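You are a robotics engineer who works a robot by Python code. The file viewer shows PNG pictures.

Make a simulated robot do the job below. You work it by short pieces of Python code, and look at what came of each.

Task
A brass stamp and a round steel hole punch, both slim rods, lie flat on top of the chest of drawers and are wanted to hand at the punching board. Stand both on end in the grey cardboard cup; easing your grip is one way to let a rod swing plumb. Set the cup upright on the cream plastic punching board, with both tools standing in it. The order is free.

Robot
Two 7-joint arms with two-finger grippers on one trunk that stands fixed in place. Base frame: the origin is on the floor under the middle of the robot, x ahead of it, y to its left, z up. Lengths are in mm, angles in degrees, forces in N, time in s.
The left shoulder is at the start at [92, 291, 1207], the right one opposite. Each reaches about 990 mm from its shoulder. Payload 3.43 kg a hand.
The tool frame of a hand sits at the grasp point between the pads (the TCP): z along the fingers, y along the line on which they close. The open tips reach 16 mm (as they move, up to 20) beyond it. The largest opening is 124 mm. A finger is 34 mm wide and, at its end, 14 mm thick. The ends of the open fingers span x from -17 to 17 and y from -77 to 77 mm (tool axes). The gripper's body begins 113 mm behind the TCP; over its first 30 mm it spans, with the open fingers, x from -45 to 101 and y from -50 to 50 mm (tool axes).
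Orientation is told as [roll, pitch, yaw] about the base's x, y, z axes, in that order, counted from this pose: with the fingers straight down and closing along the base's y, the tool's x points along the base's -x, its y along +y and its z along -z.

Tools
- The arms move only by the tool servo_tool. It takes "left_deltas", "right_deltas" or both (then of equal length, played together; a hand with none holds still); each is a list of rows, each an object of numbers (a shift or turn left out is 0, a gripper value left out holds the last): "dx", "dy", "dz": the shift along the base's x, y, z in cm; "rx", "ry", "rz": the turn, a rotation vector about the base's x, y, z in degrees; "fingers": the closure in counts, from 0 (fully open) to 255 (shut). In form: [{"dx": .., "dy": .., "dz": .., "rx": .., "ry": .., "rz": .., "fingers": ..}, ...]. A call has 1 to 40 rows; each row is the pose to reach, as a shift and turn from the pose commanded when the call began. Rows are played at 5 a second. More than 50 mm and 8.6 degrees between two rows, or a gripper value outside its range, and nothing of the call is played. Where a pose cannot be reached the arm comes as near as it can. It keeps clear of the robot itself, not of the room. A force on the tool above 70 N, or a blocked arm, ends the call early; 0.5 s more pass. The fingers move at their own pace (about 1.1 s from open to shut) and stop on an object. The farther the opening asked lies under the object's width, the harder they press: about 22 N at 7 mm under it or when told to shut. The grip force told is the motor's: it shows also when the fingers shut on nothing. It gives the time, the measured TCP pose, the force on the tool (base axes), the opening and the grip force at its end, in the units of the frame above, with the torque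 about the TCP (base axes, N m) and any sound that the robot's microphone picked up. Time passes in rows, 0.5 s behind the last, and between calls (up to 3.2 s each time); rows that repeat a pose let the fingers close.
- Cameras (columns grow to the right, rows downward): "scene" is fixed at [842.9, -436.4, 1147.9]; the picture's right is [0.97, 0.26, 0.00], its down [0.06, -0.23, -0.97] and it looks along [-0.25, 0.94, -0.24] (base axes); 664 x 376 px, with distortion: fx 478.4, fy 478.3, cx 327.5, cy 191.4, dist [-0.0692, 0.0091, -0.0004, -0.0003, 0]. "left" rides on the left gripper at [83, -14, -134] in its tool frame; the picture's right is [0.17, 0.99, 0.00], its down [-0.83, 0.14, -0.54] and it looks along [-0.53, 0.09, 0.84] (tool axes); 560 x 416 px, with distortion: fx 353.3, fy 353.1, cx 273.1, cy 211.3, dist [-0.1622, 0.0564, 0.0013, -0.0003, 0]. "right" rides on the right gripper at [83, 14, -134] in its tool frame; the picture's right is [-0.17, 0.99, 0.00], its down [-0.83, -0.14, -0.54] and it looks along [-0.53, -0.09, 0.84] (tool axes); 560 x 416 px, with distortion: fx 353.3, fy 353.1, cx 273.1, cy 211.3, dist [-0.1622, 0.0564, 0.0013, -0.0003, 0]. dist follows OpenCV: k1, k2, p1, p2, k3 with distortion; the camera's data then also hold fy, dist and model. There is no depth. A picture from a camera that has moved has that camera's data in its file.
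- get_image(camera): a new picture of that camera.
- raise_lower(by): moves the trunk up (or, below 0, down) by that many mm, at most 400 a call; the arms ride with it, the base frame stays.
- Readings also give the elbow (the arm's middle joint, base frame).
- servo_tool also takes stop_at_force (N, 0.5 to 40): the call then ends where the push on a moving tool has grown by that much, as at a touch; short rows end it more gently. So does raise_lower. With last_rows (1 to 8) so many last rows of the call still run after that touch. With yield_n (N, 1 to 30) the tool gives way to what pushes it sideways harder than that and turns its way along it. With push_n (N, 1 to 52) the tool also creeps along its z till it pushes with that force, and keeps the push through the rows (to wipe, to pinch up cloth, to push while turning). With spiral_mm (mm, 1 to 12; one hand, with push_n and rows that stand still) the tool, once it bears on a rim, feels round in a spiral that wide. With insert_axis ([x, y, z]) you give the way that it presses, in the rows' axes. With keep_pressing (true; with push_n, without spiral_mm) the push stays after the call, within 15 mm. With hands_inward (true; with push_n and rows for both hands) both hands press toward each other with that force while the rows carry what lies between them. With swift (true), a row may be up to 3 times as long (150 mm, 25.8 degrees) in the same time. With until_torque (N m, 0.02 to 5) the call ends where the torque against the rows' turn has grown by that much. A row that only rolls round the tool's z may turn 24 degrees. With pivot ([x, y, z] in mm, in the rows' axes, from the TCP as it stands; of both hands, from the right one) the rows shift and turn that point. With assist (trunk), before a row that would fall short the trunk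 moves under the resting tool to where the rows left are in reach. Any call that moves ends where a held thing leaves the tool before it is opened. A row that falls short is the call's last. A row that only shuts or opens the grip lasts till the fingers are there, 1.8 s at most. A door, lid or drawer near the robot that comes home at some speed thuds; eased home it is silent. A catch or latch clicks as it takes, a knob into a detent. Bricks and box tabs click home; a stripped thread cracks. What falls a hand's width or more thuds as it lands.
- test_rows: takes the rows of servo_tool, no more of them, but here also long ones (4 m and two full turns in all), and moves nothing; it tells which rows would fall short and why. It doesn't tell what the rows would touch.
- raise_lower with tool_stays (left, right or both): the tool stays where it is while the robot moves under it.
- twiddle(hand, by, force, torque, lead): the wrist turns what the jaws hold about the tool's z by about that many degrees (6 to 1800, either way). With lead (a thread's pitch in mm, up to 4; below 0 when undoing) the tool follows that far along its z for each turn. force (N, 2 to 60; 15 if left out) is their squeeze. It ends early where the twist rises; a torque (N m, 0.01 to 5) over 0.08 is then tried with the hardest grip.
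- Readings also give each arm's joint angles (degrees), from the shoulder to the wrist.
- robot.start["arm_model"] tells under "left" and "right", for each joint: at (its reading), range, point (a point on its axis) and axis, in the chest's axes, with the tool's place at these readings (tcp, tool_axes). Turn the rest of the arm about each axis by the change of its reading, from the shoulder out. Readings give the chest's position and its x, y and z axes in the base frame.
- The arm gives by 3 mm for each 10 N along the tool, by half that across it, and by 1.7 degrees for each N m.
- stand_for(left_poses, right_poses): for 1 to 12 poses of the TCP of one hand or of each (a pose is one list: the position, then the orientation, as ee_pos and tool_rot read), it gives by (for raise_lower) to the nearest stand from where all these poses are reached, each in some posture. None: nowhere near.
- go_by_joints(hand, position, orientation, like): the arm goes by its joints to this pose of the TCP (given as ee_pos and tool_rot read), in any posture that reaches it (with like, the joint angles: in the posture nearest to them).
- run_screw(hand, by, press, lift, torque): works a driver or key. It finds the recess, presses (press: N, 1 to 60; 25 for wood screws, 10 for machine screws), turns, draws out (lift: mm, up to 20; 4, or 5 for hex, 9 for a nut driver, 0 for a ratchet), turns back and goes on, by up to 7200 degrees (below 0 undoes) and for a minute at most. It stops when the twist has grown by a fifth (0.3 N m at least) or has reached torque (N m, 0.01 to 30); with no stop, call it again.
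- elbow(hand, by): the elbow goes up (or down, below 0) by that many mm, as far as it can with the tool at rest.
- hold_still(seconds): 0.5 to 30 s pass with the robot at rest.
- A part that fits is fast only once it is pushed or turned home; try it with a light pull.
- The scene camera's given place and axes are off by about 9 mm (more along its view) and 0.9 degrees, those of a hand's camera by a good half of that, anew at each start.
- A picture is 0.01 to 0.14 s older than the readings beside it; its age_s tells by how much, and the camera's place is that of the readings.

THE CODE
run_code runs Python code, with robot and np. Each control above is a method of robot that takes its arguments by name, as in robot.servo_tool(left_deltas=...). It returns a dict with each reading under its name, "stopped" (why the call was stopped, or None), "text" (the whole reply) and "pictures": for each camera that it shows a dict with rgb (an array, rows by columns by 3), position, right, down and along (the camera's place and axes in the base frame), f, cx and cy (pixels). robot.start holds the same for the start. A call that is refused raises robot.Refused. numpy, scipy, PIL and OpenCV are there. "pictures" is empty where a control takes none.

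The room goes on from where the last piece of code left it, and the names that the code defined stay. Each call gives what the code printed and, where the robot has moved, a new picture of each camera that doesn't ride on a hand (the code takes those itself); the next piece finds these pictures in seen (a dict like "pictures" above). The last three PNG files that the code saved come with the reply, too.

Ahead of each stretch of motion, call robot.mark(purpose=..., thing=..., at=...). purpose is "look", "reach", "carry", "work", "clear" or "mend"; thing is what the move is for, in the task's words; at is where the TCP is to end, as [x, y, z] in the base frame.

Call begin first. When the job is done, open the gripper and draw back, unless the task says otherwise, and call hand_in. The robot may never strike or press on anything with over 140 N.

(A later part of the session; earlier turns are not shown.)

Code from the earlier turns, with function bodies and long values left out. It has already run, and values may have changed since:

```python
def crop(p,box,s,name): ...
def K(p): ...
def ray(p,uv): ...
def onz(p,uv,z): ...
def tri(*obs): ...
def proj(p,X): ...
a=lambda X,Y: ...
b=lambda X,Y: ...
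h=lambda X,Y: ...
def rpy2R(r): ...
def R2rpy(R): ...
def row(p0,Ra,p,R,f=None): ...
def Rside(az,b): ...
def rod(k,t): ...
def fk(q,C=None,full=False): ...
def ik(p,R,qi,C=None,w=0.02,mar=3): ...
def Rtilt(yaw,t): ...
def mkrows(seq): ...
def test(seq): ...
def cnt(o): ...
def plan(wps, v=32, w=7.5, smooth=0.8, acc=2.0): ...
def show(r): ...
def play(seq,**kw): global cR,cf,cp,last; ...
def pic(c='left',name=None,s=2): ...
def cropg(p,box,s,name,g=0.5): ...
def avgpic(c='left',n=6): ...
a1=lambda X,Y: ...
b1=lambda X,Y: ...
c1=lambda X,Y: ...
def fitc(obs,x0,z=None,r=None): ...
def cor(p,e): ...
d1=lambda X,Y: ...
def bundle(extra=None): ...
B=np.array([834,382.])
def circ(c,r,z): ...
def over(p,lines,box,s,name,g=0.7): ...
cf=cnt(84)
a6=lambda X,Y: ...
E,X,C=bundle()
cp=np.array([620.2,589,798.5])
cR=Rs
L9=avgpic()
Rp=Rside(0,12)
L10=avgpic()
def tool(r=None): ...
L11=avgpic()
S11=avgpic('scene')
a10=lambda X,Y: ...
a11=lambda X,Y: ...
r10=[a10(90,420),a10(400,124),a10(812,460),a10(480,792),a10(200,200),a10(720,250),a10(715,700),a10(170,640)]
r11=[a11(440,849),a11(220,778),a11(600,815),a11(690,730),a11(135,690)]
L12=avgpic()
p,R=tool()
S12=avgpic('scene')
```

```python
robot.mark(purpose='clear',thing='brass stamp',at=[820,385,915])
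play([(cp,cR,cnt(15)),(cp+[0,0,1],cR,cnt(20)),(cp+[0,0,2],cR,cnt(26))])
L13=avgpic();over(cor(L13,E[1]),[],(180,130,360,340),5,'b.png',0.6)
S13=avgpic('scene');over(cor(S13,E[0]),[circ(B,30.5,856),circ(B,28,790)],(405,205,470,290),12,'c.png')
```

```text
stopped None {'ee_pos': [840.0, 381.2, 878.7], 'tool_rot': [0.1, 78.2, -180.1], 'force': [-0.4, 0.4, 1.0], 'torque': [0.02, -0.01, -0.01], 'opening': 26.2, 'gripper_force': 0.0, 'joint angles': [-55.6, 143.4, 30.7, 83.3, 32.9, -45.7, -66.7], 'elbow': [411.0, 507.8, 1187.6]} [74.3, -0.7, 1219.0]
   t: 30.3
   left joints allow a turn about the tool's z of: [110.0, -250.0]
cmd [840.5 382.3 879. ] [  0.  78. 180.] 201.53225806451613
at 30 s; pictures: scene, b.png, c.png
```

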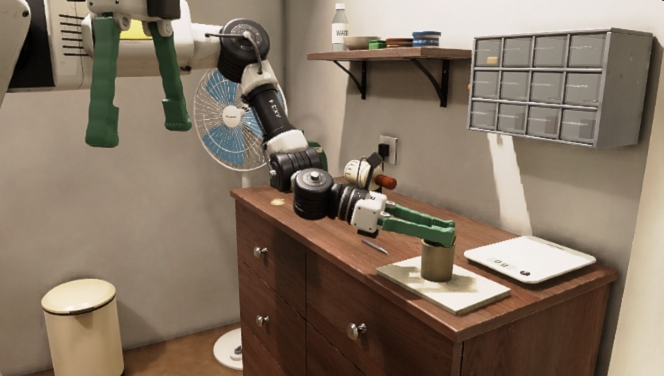

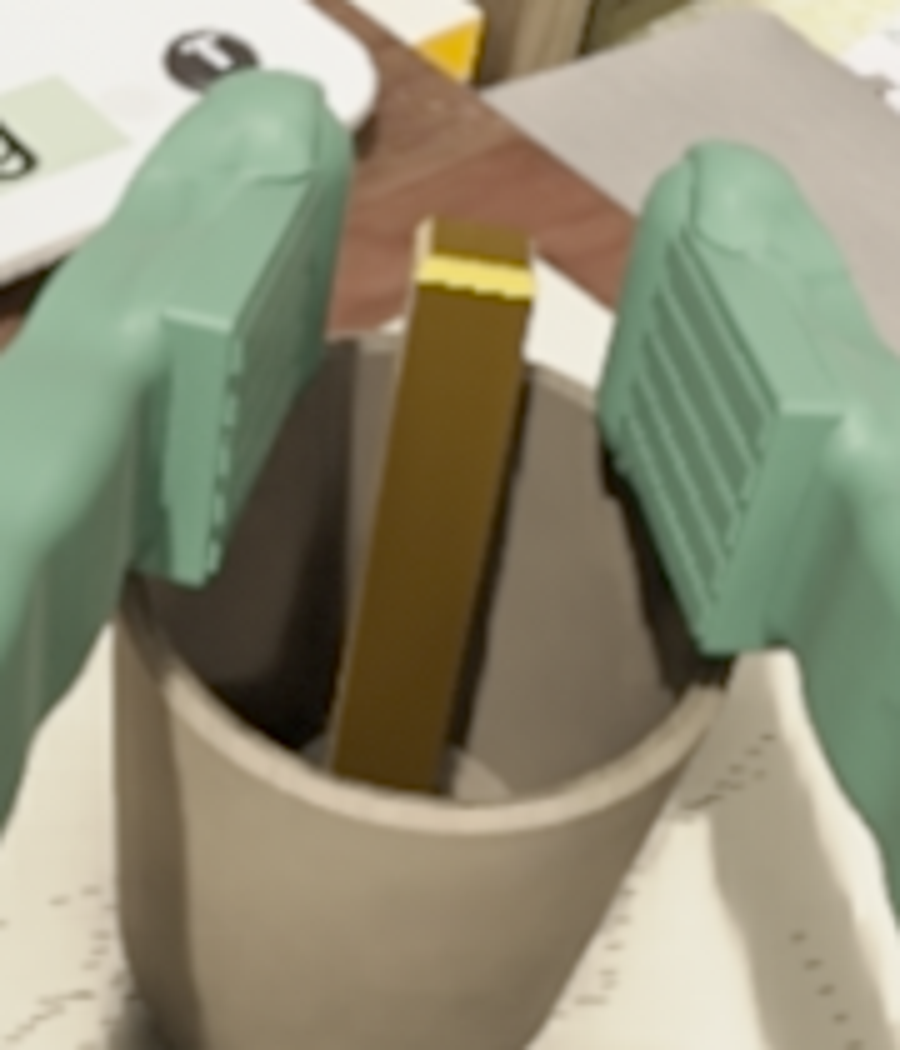

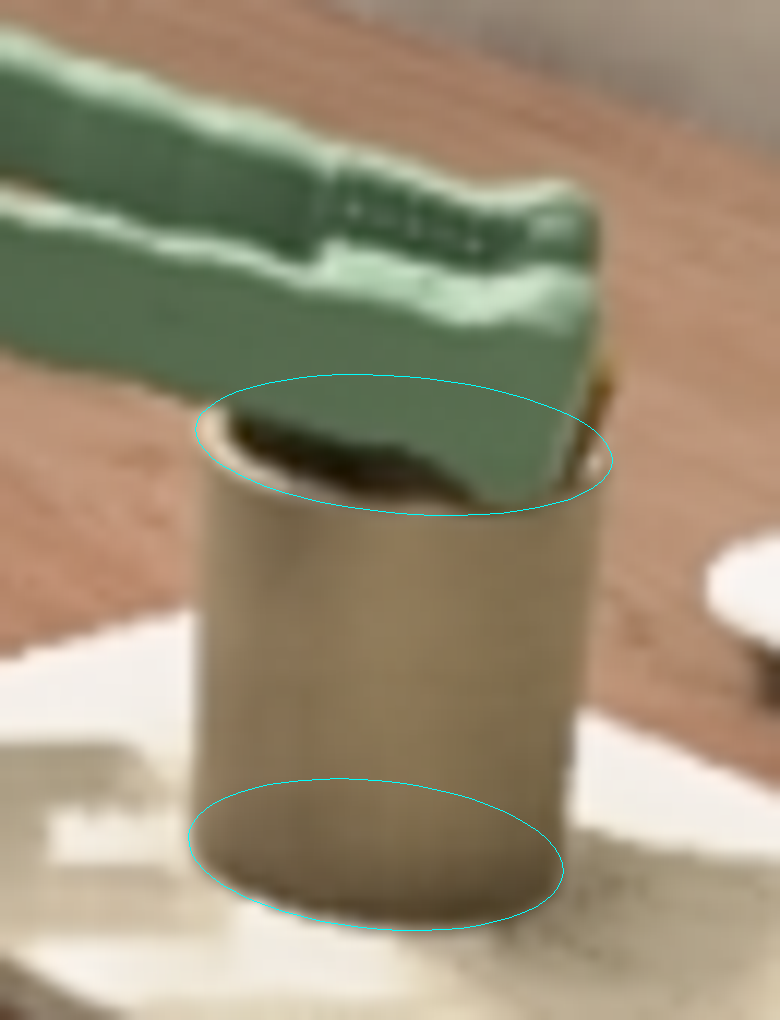

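```python
tipn=onz(cor(L9,E[1]),(140+476/4-.5,100+922/4-.5),783);print(tipn)
Rq=Rtilt(-47.2,0)
seq=plan([([822,383,918],Rp,cnt(28)),([678,546,885],Rq),([672,554.5,832],Rq)],v=22,w=7.5)
print(len(seq));test(seq+[([672,554.5,797],Rq,cf)])
for p,R,f in seq[:8]: print(p,p+R@[-17,0,20])
robot.mark(purpose='reach',thing='round steel hole punch',at=[672,554,799])
play(seq)
L14=avgpic();over(cor(L14,E[1]),[],(200,130,360,340),5,'a.png',0.8)
S14=avgpic('scene');over(cor(S14,E[0]),[circ(B,30.5,856),circ(B,28,790)],(320,195,470,295),8,'c.png')
```

```text
[735.2 485.9 783. ]
26
every row is in reach
[838.2 382.4 883.8] [854.2 382.4 863. ]
[831.3 383.  897.6] [847.3 383.  876.8]
[822.6 385.6 911.1] [838.4 385.6 890.2]
[814.7 391.7 915.4] [830.  391.6 894.1]
[807.2 399.8 914.6] [821.8 399.4 892.8]
[799.8 408.1 912.9] [813.7 407.4 890.7]
[792.4 416.5 911.2] [805.7 415.3 888.6]
[785.1 424.8 909.5] [797.7 423.1 886.6]
stopped None {'ee_pos': [672.0, 554.0, 832.1], 'tool_rot': [0.2, 0.1, -47.4], 'force': [-0.4, -0.8, -0.2], 'torque': [0.02, 0.0, 0.0], 'opening': 26.2, 'gripper_force': 0.0, 'joint angles': [-49.7, 139.0, 55.2, 53.1, -68.8, 21.9, 57.1], 'elbow': [401.1, 521.0, 1232.2]} [74.2, -0.6, 1219.6]
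   t: 35.8
   left joints allow a turn about the tool's z of: [250.0, -120.0]
cmd [672.  554.5 832. ] [  0.    0.  -47.2] 197.41935483870967
at 36 s; pictures: scene, a.png, c.png
```

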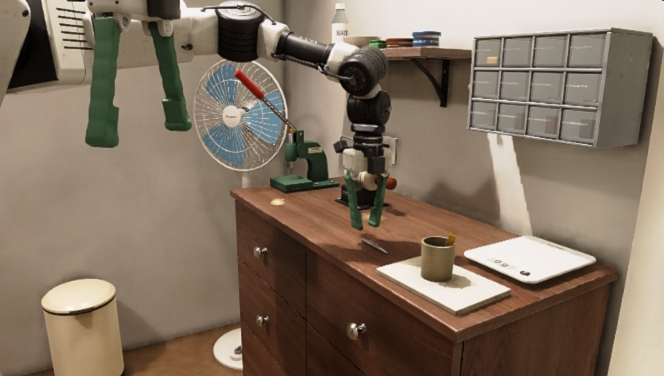

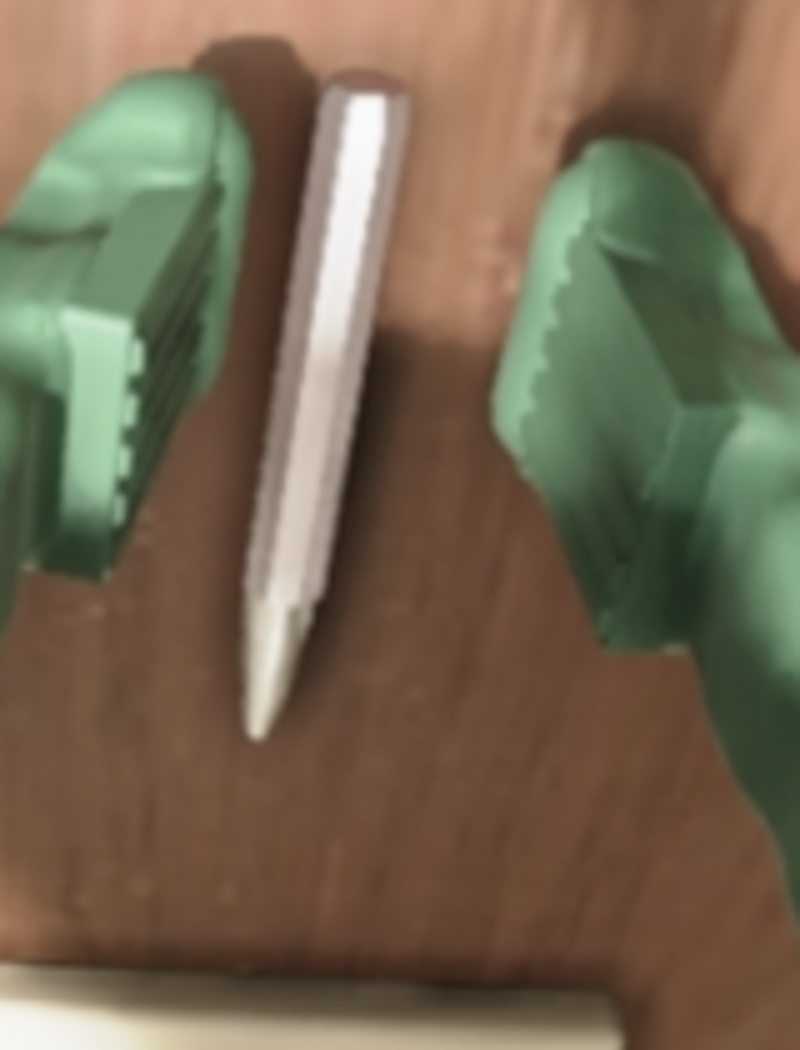

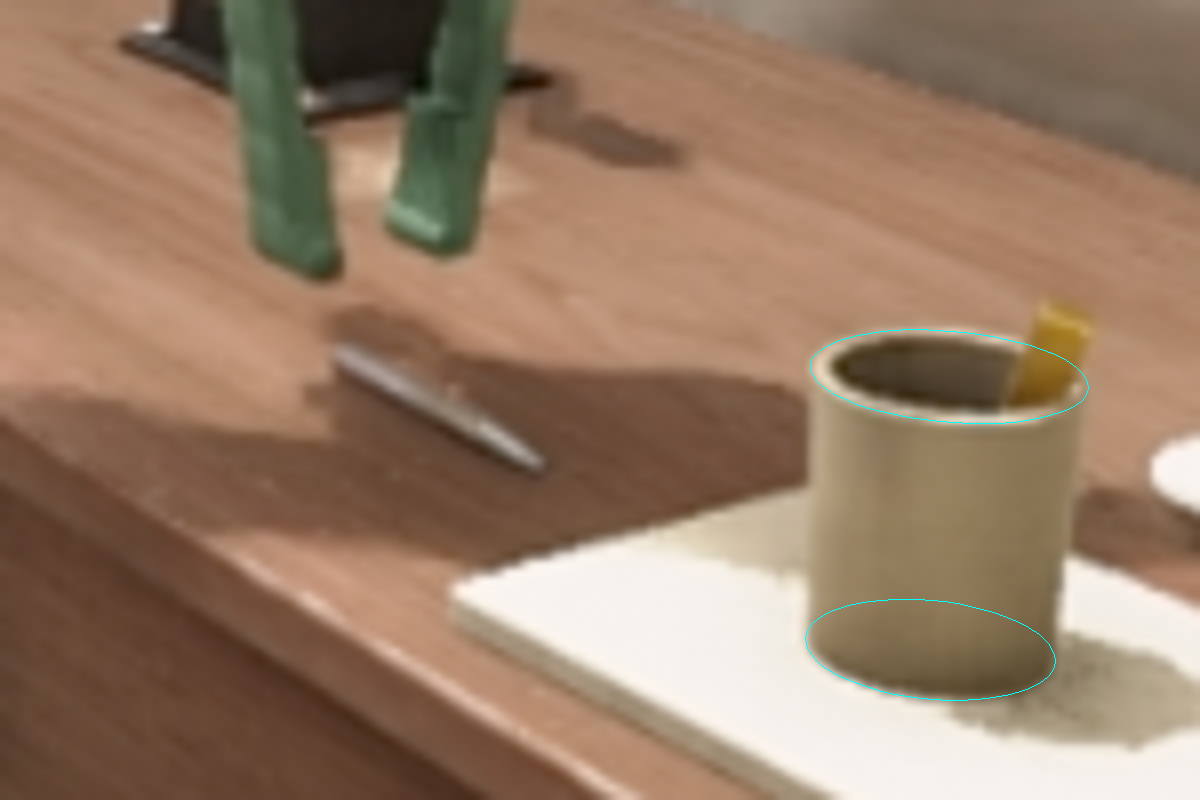

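```python
C14=cor(L14,E[1])
bl,br,sl,sr,tp=[onz(C14,a6(*q),783) for q in [(320,88),(412,100),(243,592),(323,602),(257,740)]]
e0=(bl+br)/2;dp=tp-e0;Lp=np.linalg.norm(dp);dp/=Lp;yaw=np.degrees(np.arctan2(dp[1],dp[0]))
off=np.array(L14['position'])-(cp+cR@[83,-14,-134])
print(e0,tp,Lp,yaw,np.linalg.norm(bl-br),np.linalg.norm(sl-sr),off)
g=e0+5*dp;Rq=Rtilt(yaw,0)
play([([g[0],g[1],z],Rq,cf) for z in [827,822,817,812,807,803,801,799.5,798,796.5,795]],stop_at_force=2.5)
L15=avgpic();cropg(L15,(140,100,420,340),4,'b.png',0.7)
```

```text
[667.1 558.4 783. ] [735.5 486.2 783. ] 99.42018356379246 -46.5590119807758 10.429135280216165 10.811515623138897 [-0.2  1.6  1.4]
stopped stopped in row 11 (left hand): the force on the tool changed by as much as was asked; the commanded pose now lies on the row's line, as far along as the tool got {'ee_pos': [669.8, 554.8, 798.8], 'tool_rot': [0.2, 0.1, -46.9], 'force': [-0.3, 0.1, -0.1], 'torque': [-0.01, -0.02, 0.02], 'opening': 26.2, 'gripper_force': 0.1, 'joint angles': [-53.3, 139.6, 55.1, 51.9, -65.3, 21.6, 58.4], 'elbow': [400.3, 521.5, 1212.0]} [74.2, -0.7, 1219.6]
   t: 38.5
   left joints allow a turn about the tool's z of: [250.0, -130.0]
   stopped in row 11 (left hand): the force on the tool changed by as much as was asked; the commanded pose now lies on the row's line, as far along as the tool got
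cmd [669.8 554.8 798.8] [  0.2   0.1 -46.9] 197.41935483870967
at 38 s; pictures: scene, b.png
```

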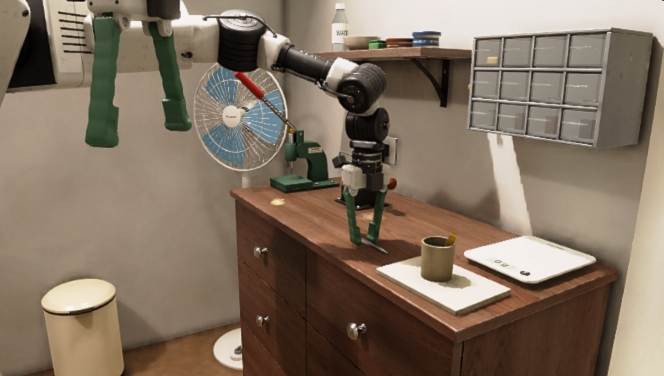

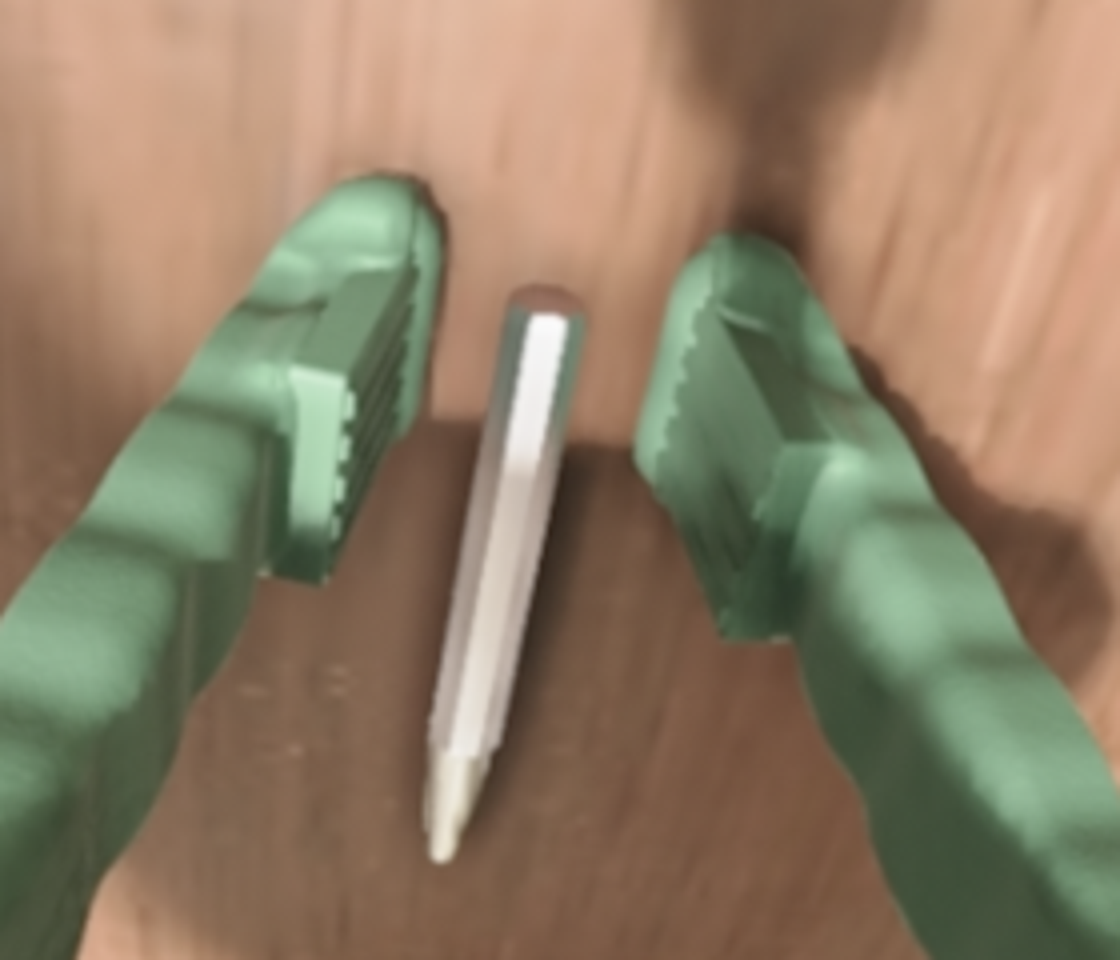

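```python
cp=np.array([g[0],g[1],798.5]);cR=Rq
r=play([(cp,cR,cnt(14)),(cp,cR,255)])
L16=avgpic();cropg(L16,(140,100,420,340),4,'a.png',0.7)
if 7<r['left_opening']<13:
    robot.mark(purpose='carry',thing='round steel hole punch',at=[814,362,886])
    play(plan([(cp+[0,0,35],cR)],v=15))
    L17=avgpic();cropg(L17,(140,100,420,340),4,'b.png',0.7)
    S17=avgpic('scene');cropg(S17,(330,185,430,265),10,'c.png',0.7)
```

```text
stopped None {'ee_pos': [671.1, 553.9, 800.9], 'tool_rot': [0.1, 0.0, -46.3], 'force': [-1.2, 0.0, 4.8], 'mean force': [-0.35, -0.13, 1.5], 'torque': [-0.05, -0.02, 0.0], 'opening': 5.9, 'gripper_force': 21.1, 'joint angles': [-53.1, 139.5, 55.2, 51.9, -65.5, 21.5, 58.8], 'elbow': [401.9, 518.7, 1214.5]} [73.8, -1.0, 1219.6]
   t: 39.4
   left joints allow a turn about the tool's z of: [250.0, -130.0]
cmd [670.6 554.8 798.5] [  0.    0.  -46.6] 255
at 39 s; pictures: scene, a.png
```

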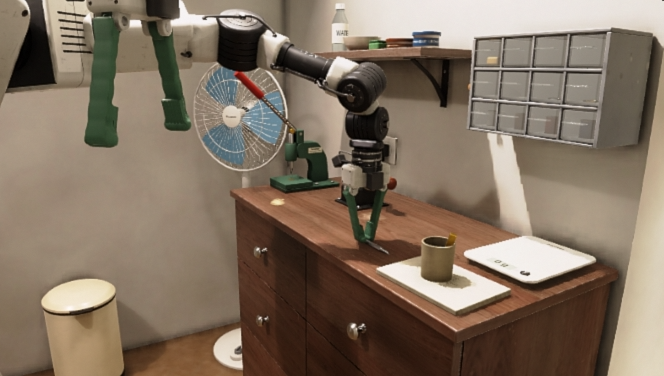

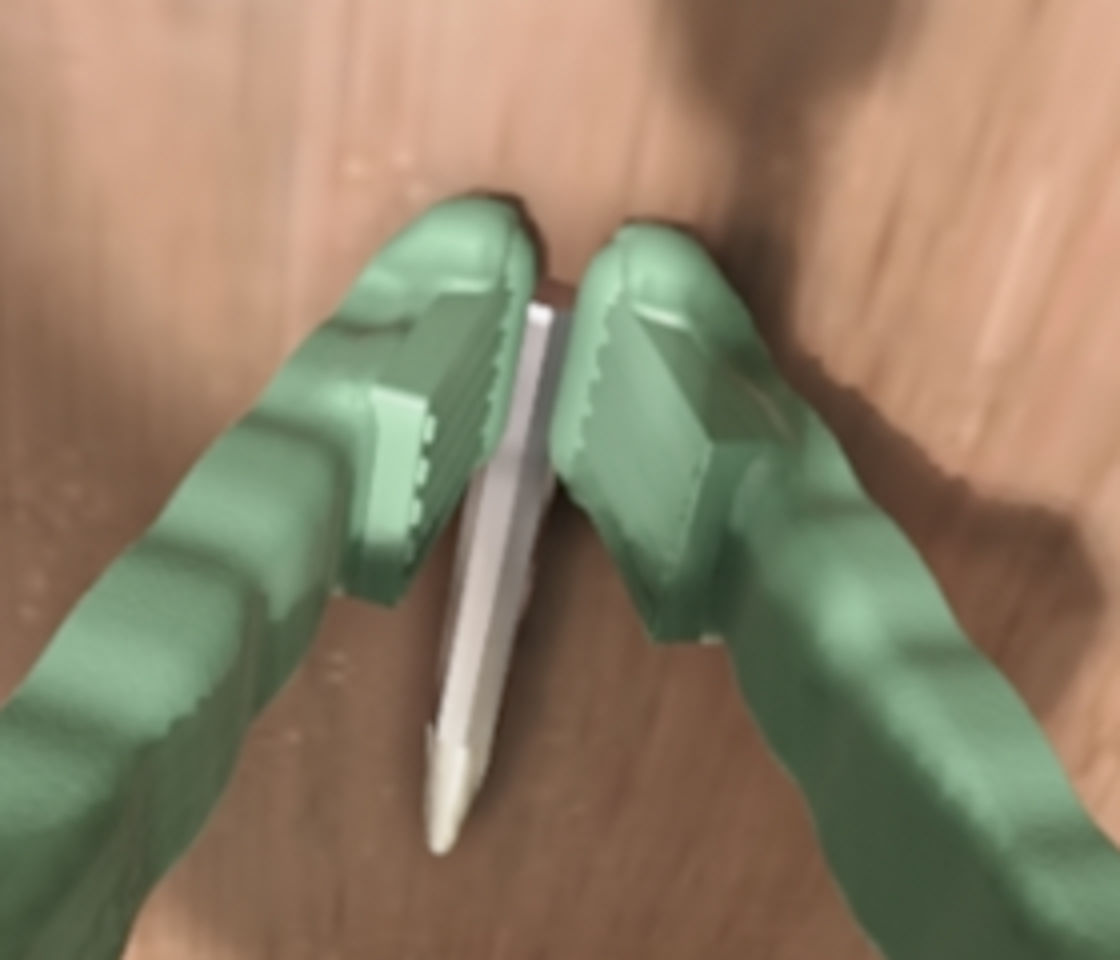

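```python
robot.mark(purpose='mend',thing='round steel hole punch',at=[671,555,797])
c0=cp.copy()
play([(c0+[0,0,1],cR,cnt(14)),(c0+[0,0,1],cR,cnt(20)),(c0+[0,0,0],cR,cnt(20)),(c0+[0,0,-2],cR,cnt(20)),(c0+[0,0,-3.5],cR,cnt(20))])
L18=avgpic();cropg(L18,(140,100,420,340),4,'a.png',0.7)
print(robot.get_image(camera='left')['text'],L15['position'],L16['position'],L18['position'])
```

```text
stopped None {'ee_pos': [670.2, 555.1, 798.3], 'tool_rot': [0.1, 0.0, -46.3], 'force': [-0.3, 0.2, 5.7], 'torque': [-0.05, 0.07, -0.01], 'opening': 19.5, 'gripper_force': 0.2, 'joint angles': [-53.4, 139.5, 55.1, 51.6, -65.2, 21.7, 58.7], 'elbow': [400.1, 522.2, 1212.7]} [73.5, -1.1, 1219.7]
   t: 40.8
   left joints allow a turn about the tool's z of: [250.0, -130.0]
cmd [670.6 554.8 795. ] [  0.    0.  -46.6] 213.8709677419355
taken [601.8 606.1 933.1] [603.1 604.1 934.8] [602.4 605.7 933.2]
at 41 s; pictures: scene, a.png
```

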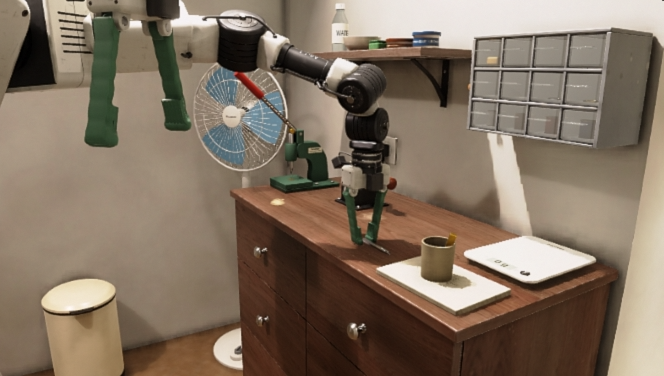

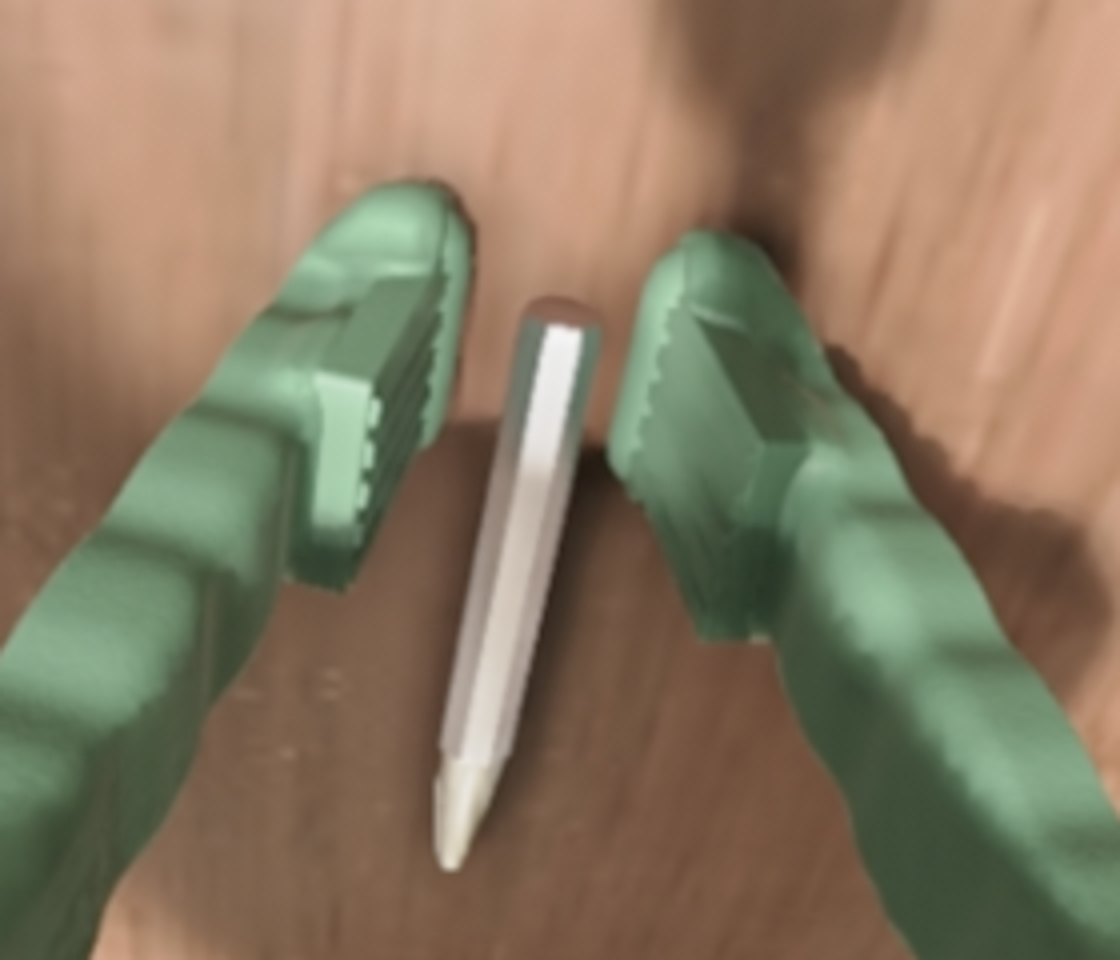

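```python
c1_=cp+1.6*cR[:,1]
play([(c1_,cR,cnt(20)),(c1_,cR,cnt(14)),(c1_,cR,cnt(9)),(c1_,cR,cnt(4))])
L19=avgpic();cropg(L19,(140,100,420,340),4,'a.png',0.7)
```

```text
stopped None {'ee_pos': [671.2, 555.4, 797.0], 'tool_rot': [-0.2, 0.0, -46.5], 'force': [-1.3, -0.5, 6.1], 'mean force': [-1.73, -0.1, 4.77], 'torque': [-0.07, 0.01, -0.01], 'opening': 9.2, 'gripper_force': 12.5, 'joint angles': [-53.6, 140.0, 54.8, 50.7, -65.2, 22.5, 58.2], 'elbow': [406.6, 516.9, 1208.3]} [74.8, -0.9, 1220.5]
   t: 42.4
   left joints allow a turn about the tool's z of: [250.0, -130.0]
cmd [671.7 555.9 795. ] [  0.    0.  -46.6] 246.7741935483871
at 42 s; pictures: scene, a.png
```

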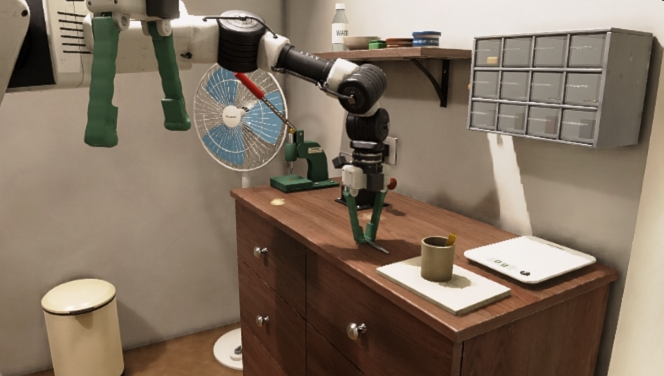

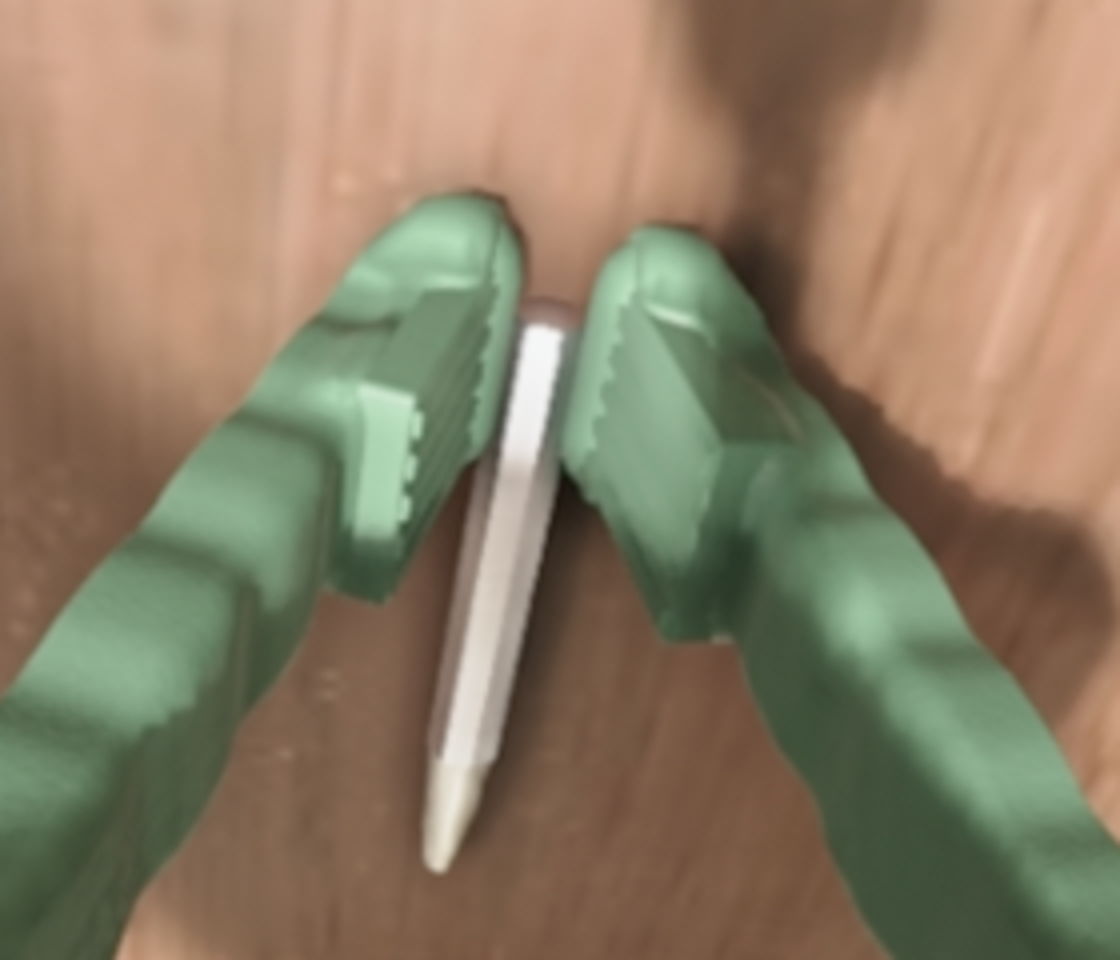

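```python
robot.mark(purpose='carry',thing='round steel hole punch',at=[814,362,886])
c0=cp.copy()
play([(c0+[0,0,z],cR,cf) for z in [2,5,9,13]])
L20=avgpic();cropg(L20,(140,100,420,340),4,'a.png',0.7)
S20=avgpic('scene');cropg(S20,(340,205,410,265),14,'c.png',0.7)
```

```text
stopped stopped in row 4 (left hand): the held thing left the tool; the commanded pose is now the measured one {'ee_pos': [672.8, 555.4, 807.1], 'tool_rot': [-0.2, 0.0, -46.5], 'force': [-0.1, 0.3, 0.7], 'torque': [0.04, 0.0, 0.02], 'opening': 2.3, 'gripper_force': 0.1, 'joint angles': [-52.4, 139.9, 54.4, 50.9, -66.0, 22.8, 58.0], 'elbow': [400.5, 518.5, 1217.3]} [74.1, 0.3, 1219.5]
   t: 43.6
   left joints allow a turn about the tool's z of: [250.0, -130.0]
   stopped in row 4 (left hand): the held thing left the tool; the commanded pose is now the measured one
cmd [672.8 555.4 807.1] [ -0.2   0.  -46.5] 246.7741935483871
at 44 s; pictures: scene, a.png, c.png
```

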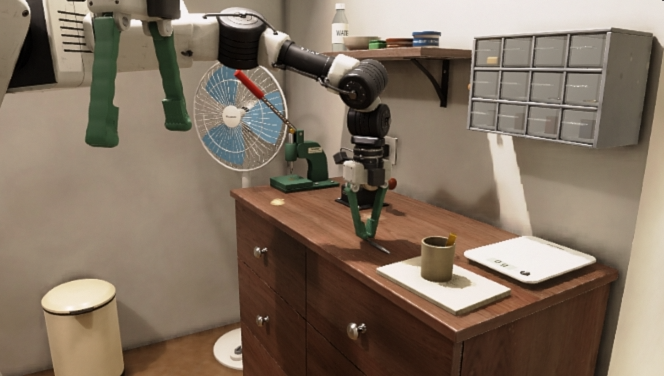

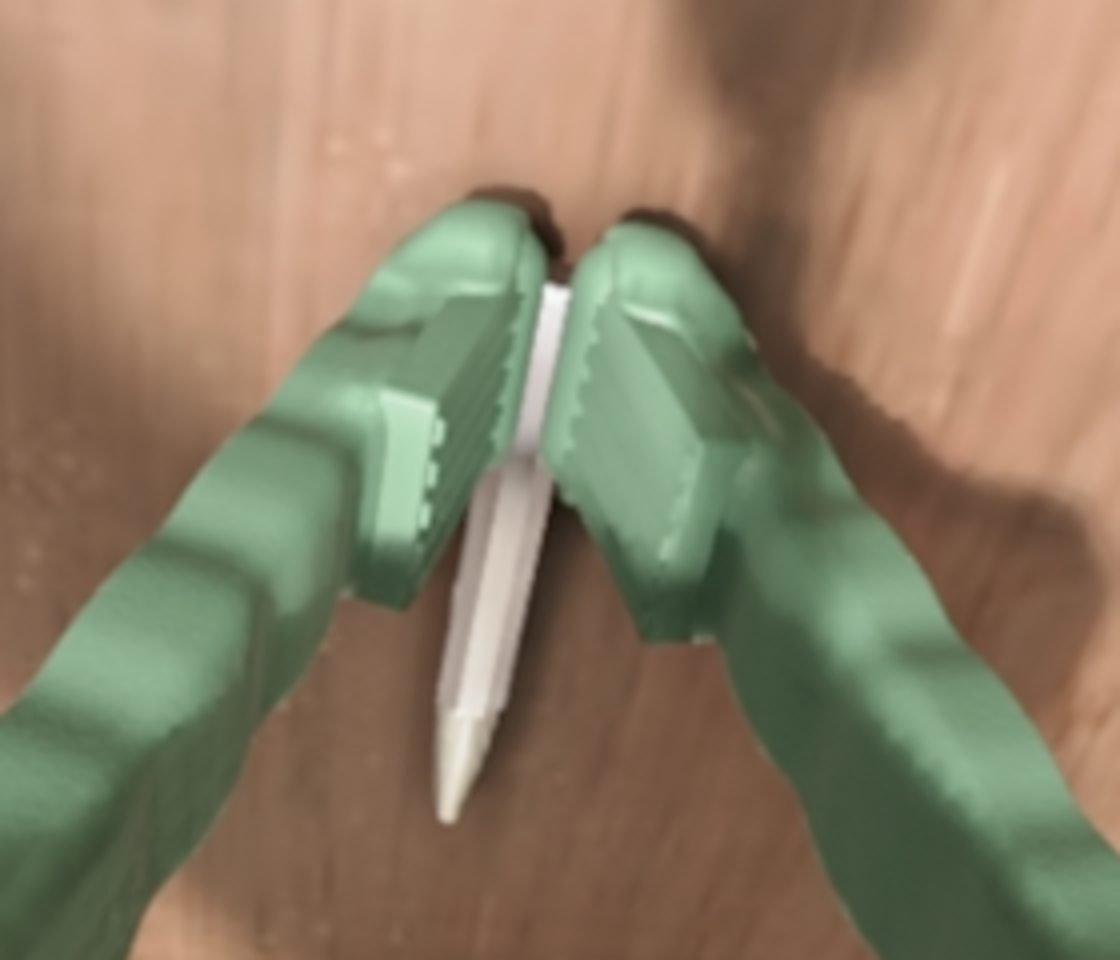

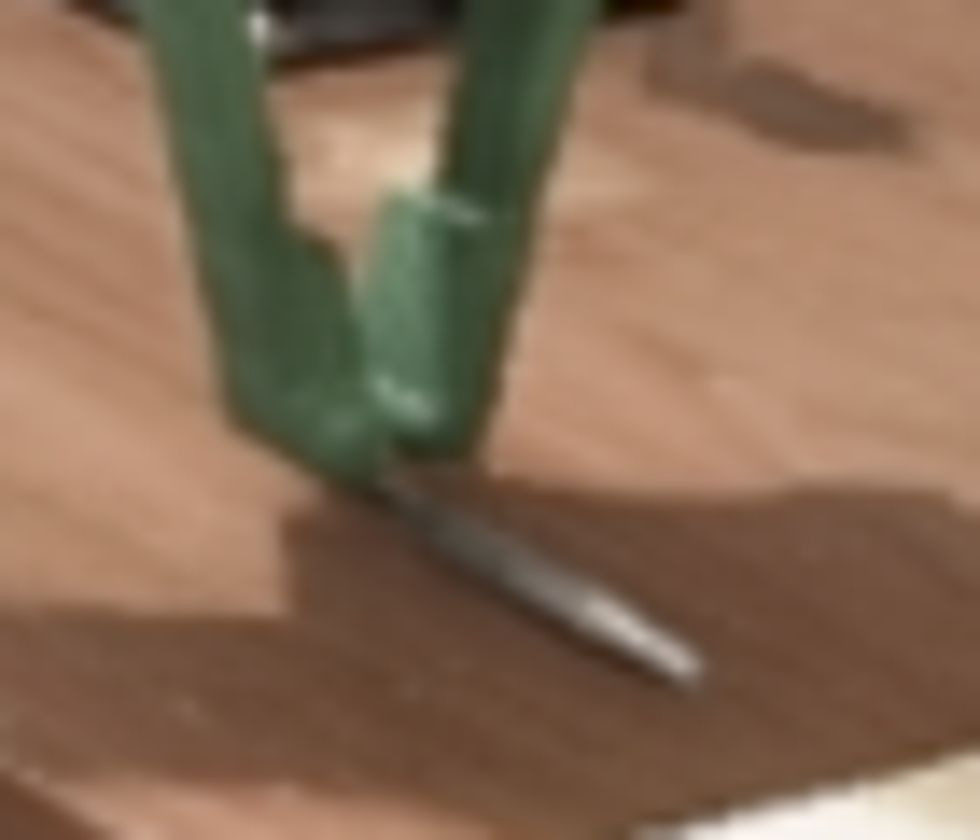

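```python
robot.mark(purpose='mend',thing='round steel hole punch',at=[686,542,797])
C20=cor(L20,E[1]);a4=lambda X,Y:(140+X/4-.5,100+Y/4-.5)
print([onz(C20,a4(*q),782.3) for q in [(447,822),(474,705),(509,520)]],L20['position']-(cp+cR@[83,-14,-134]))
cR=Rq;cp=np.array([672.0,555.7,807.3])
g=cp-19*cR[:,0]+0.7*cR[:,1]
play([(cp-3*cR[:,0]+[0,0,1.5],cR,cnt(14)),(cp-11*cR[:,0]+[0,0,1.5],cR,cnt(20)),([g[0],g[1],807],cR,cnt(20)),([g[0],g[1],803],cR,cnt(20)),([g[0],g[1],799],cR,cnt(20))])
L21=avgpic();cropg(L21,(140,80,420,320),4,'a.png',0.7)
```

```text
[array([738.1, 486.6, 782.3]), array([720. , 506.5, 782.3]), array([695.4, 532. , 782.3])] [-1.7 -0.1  0.8]
stopped None {'ee_pos': [685.6, 543.2, 798.9], 'tool_rot': [-0.2, 0.1, -46.5], 'force': [0.7, 0.3, 0.1], 'torque': [-0.03, 0.0, 0.0], 'opening': 19.5, 'gripper_force': 0.1, 'joint angles': [-54.2, 143.5, 53.7, 46.7, -65.3, 24.9, 58.3], 'elbow': [415.8, 497.1, 1209.5]} [74.0, 0.3, 1219.5]
   t: 44.8
   left joints allow a turn about the tool's z of: [250.0, -130.0]
cmd [685.6 542.4 799. ] [  0.    0.  -46.6] 213.8709677419355
at 45 s; pictures: scene, a.png
```

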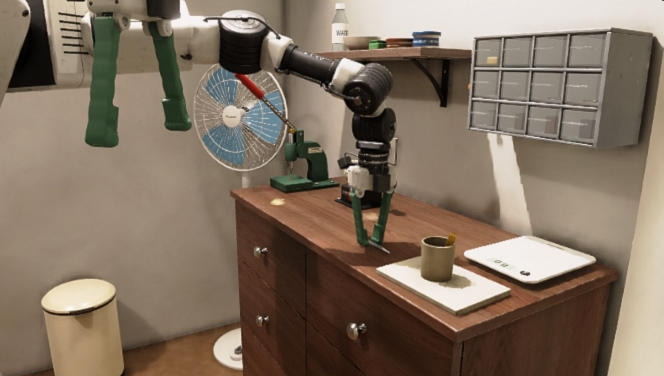

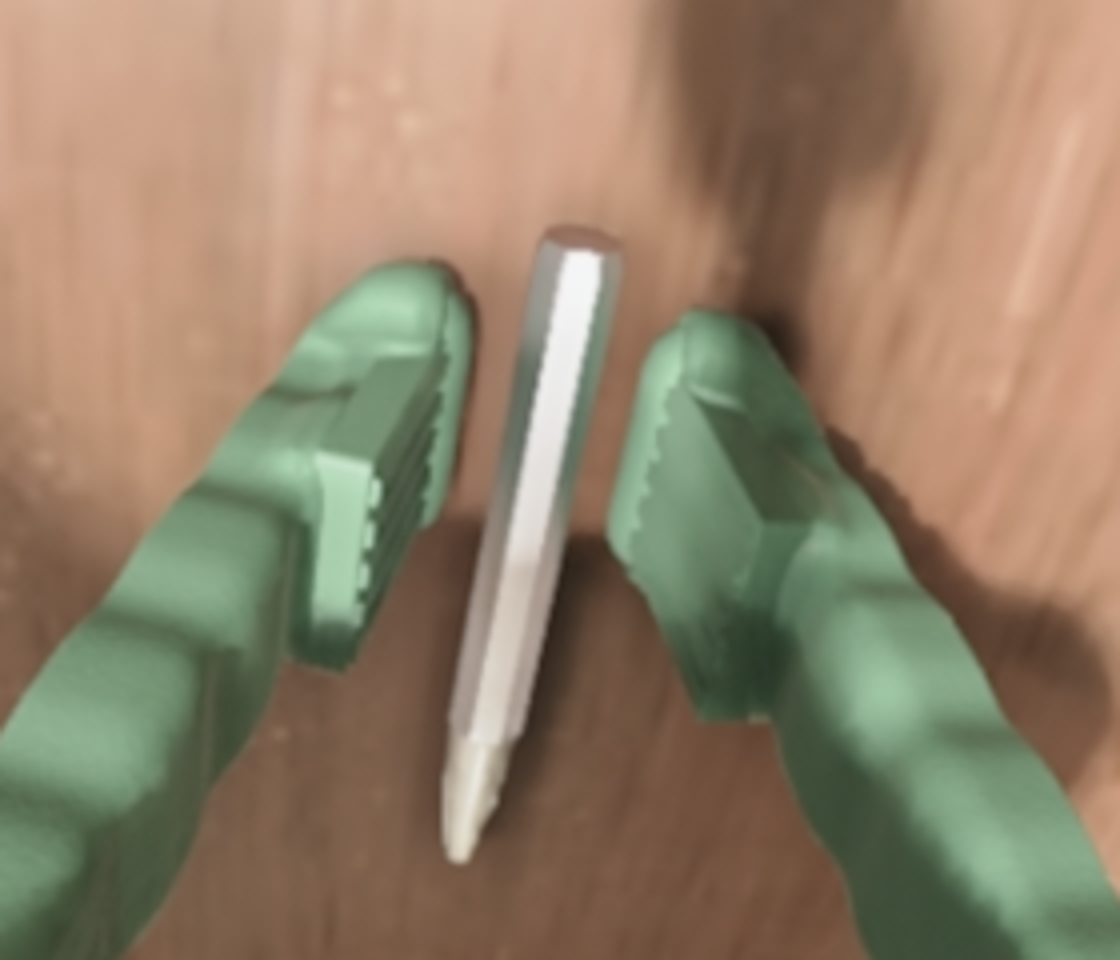

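```python
play([([g[0],g[1],796.5],cR,cnt(20)),([g[0],g[1],794],cR,cnt(14)),([g[0],g[1],794],cR,cnt(9)),([g[0],g[1],794],cR,255)])
L22=avgpic();cropg(L22,(140,80,420,320),4,'a.png',0.7)
```

```text
stopped None {'ee_pos': [685.0, 541.2, 798.5], 'tool_rot': [-0.2, 0.0, -46.5], 'force': [-2.4, -2.2, 7.2], 'mean force': [-1.31, -0.43, 6.16], 'torque': [-0.04, 0.05, -0.02], 'opening': 8.5, 'gripper_force': 19.5, 'joint angles': [-54.3, 143.5, 53.8, 46.7, -65.1, 24.8, 58.5], 'elbow': [419.3, 500.0, 1205.8]} [73.5, -0.1, 1220.1]
   t: 46.2
   left joints allow a turn about the tool's z of: [240.0, -130.0]
cmd [685.6 542.4 794. ] [  0.    0.  -46.6] 255
at 46 s; pictures: scene, a.png
```

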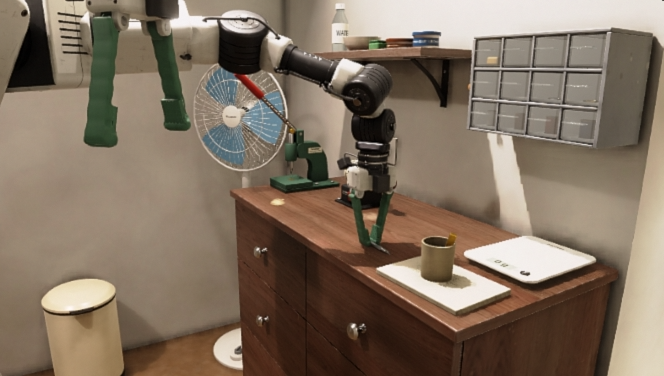

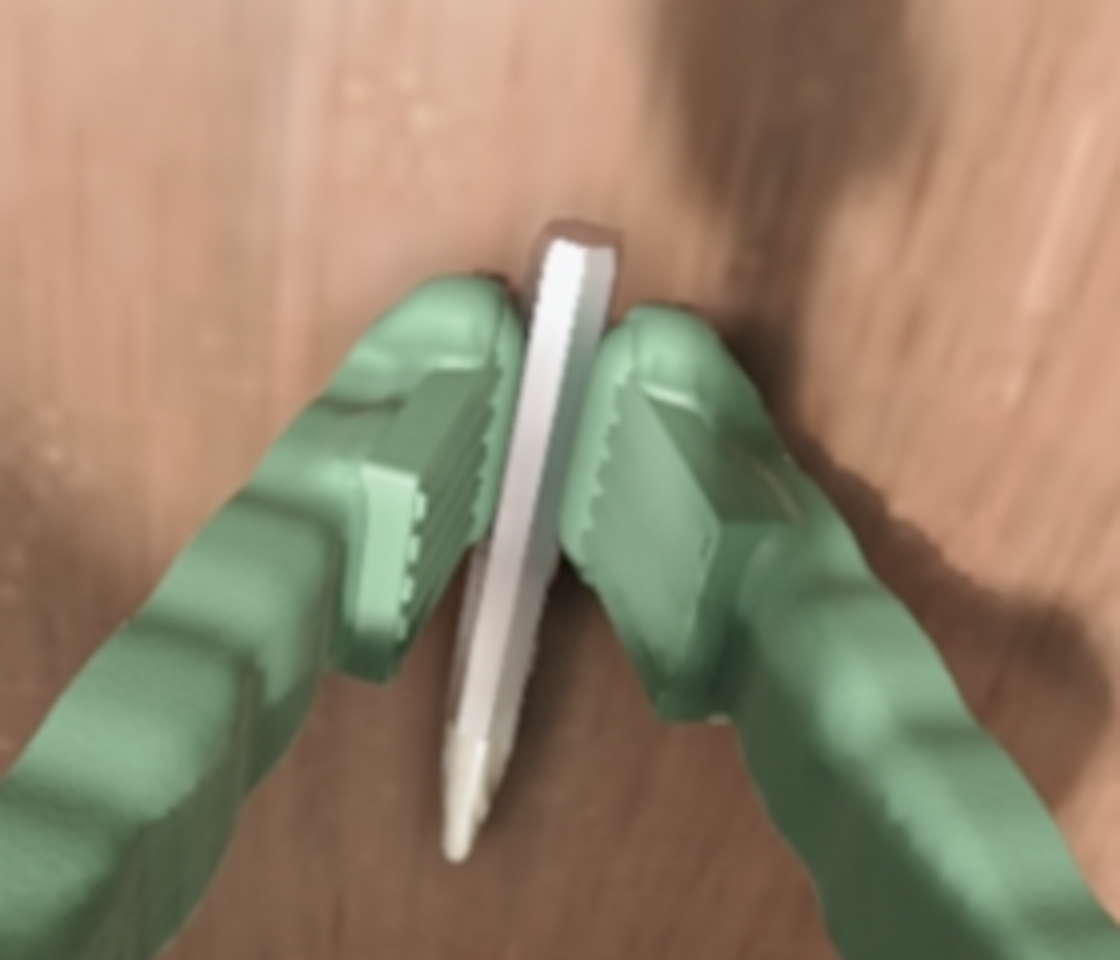

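```python
c0=cp.copy()
play([(c0+[0,0,z],cR,cf) for z in [3,6,9]])
L23=avgpic();cropg(L23,(140,80,420,320),4,'a.png',0.7)
S23=avgpic('scene');cropg(S23,(340,205,410,265),14,'c.png',0.7)
```

```text
stopped None {'ee_pos': [686.1, 542.0, 804.2], 'tool_rot': [-0.1, 0.0, -46.5], 'force': [-0.1, -0.2, 0.2], 'torque': [-0.03, 0.01, -0.01], 'opening': 0.4, 'gripper_force': 2.8, 'joint angles': [-53.5, 143.3, 53.6, 47.2, -65.5, 24.8, 58.5], 'elbow': [413.9, 498.2, 1211.1]} [74.8, 0.4, 1219.6]
   t: 47.1
   left joints allow a turn about the tool's z of: [250.0, -130.0]
cmd [685.6 542.4 803. ] [  0.    0.  -46.6] 255
at 47 s; pictures: scene, a.png, c.png
```

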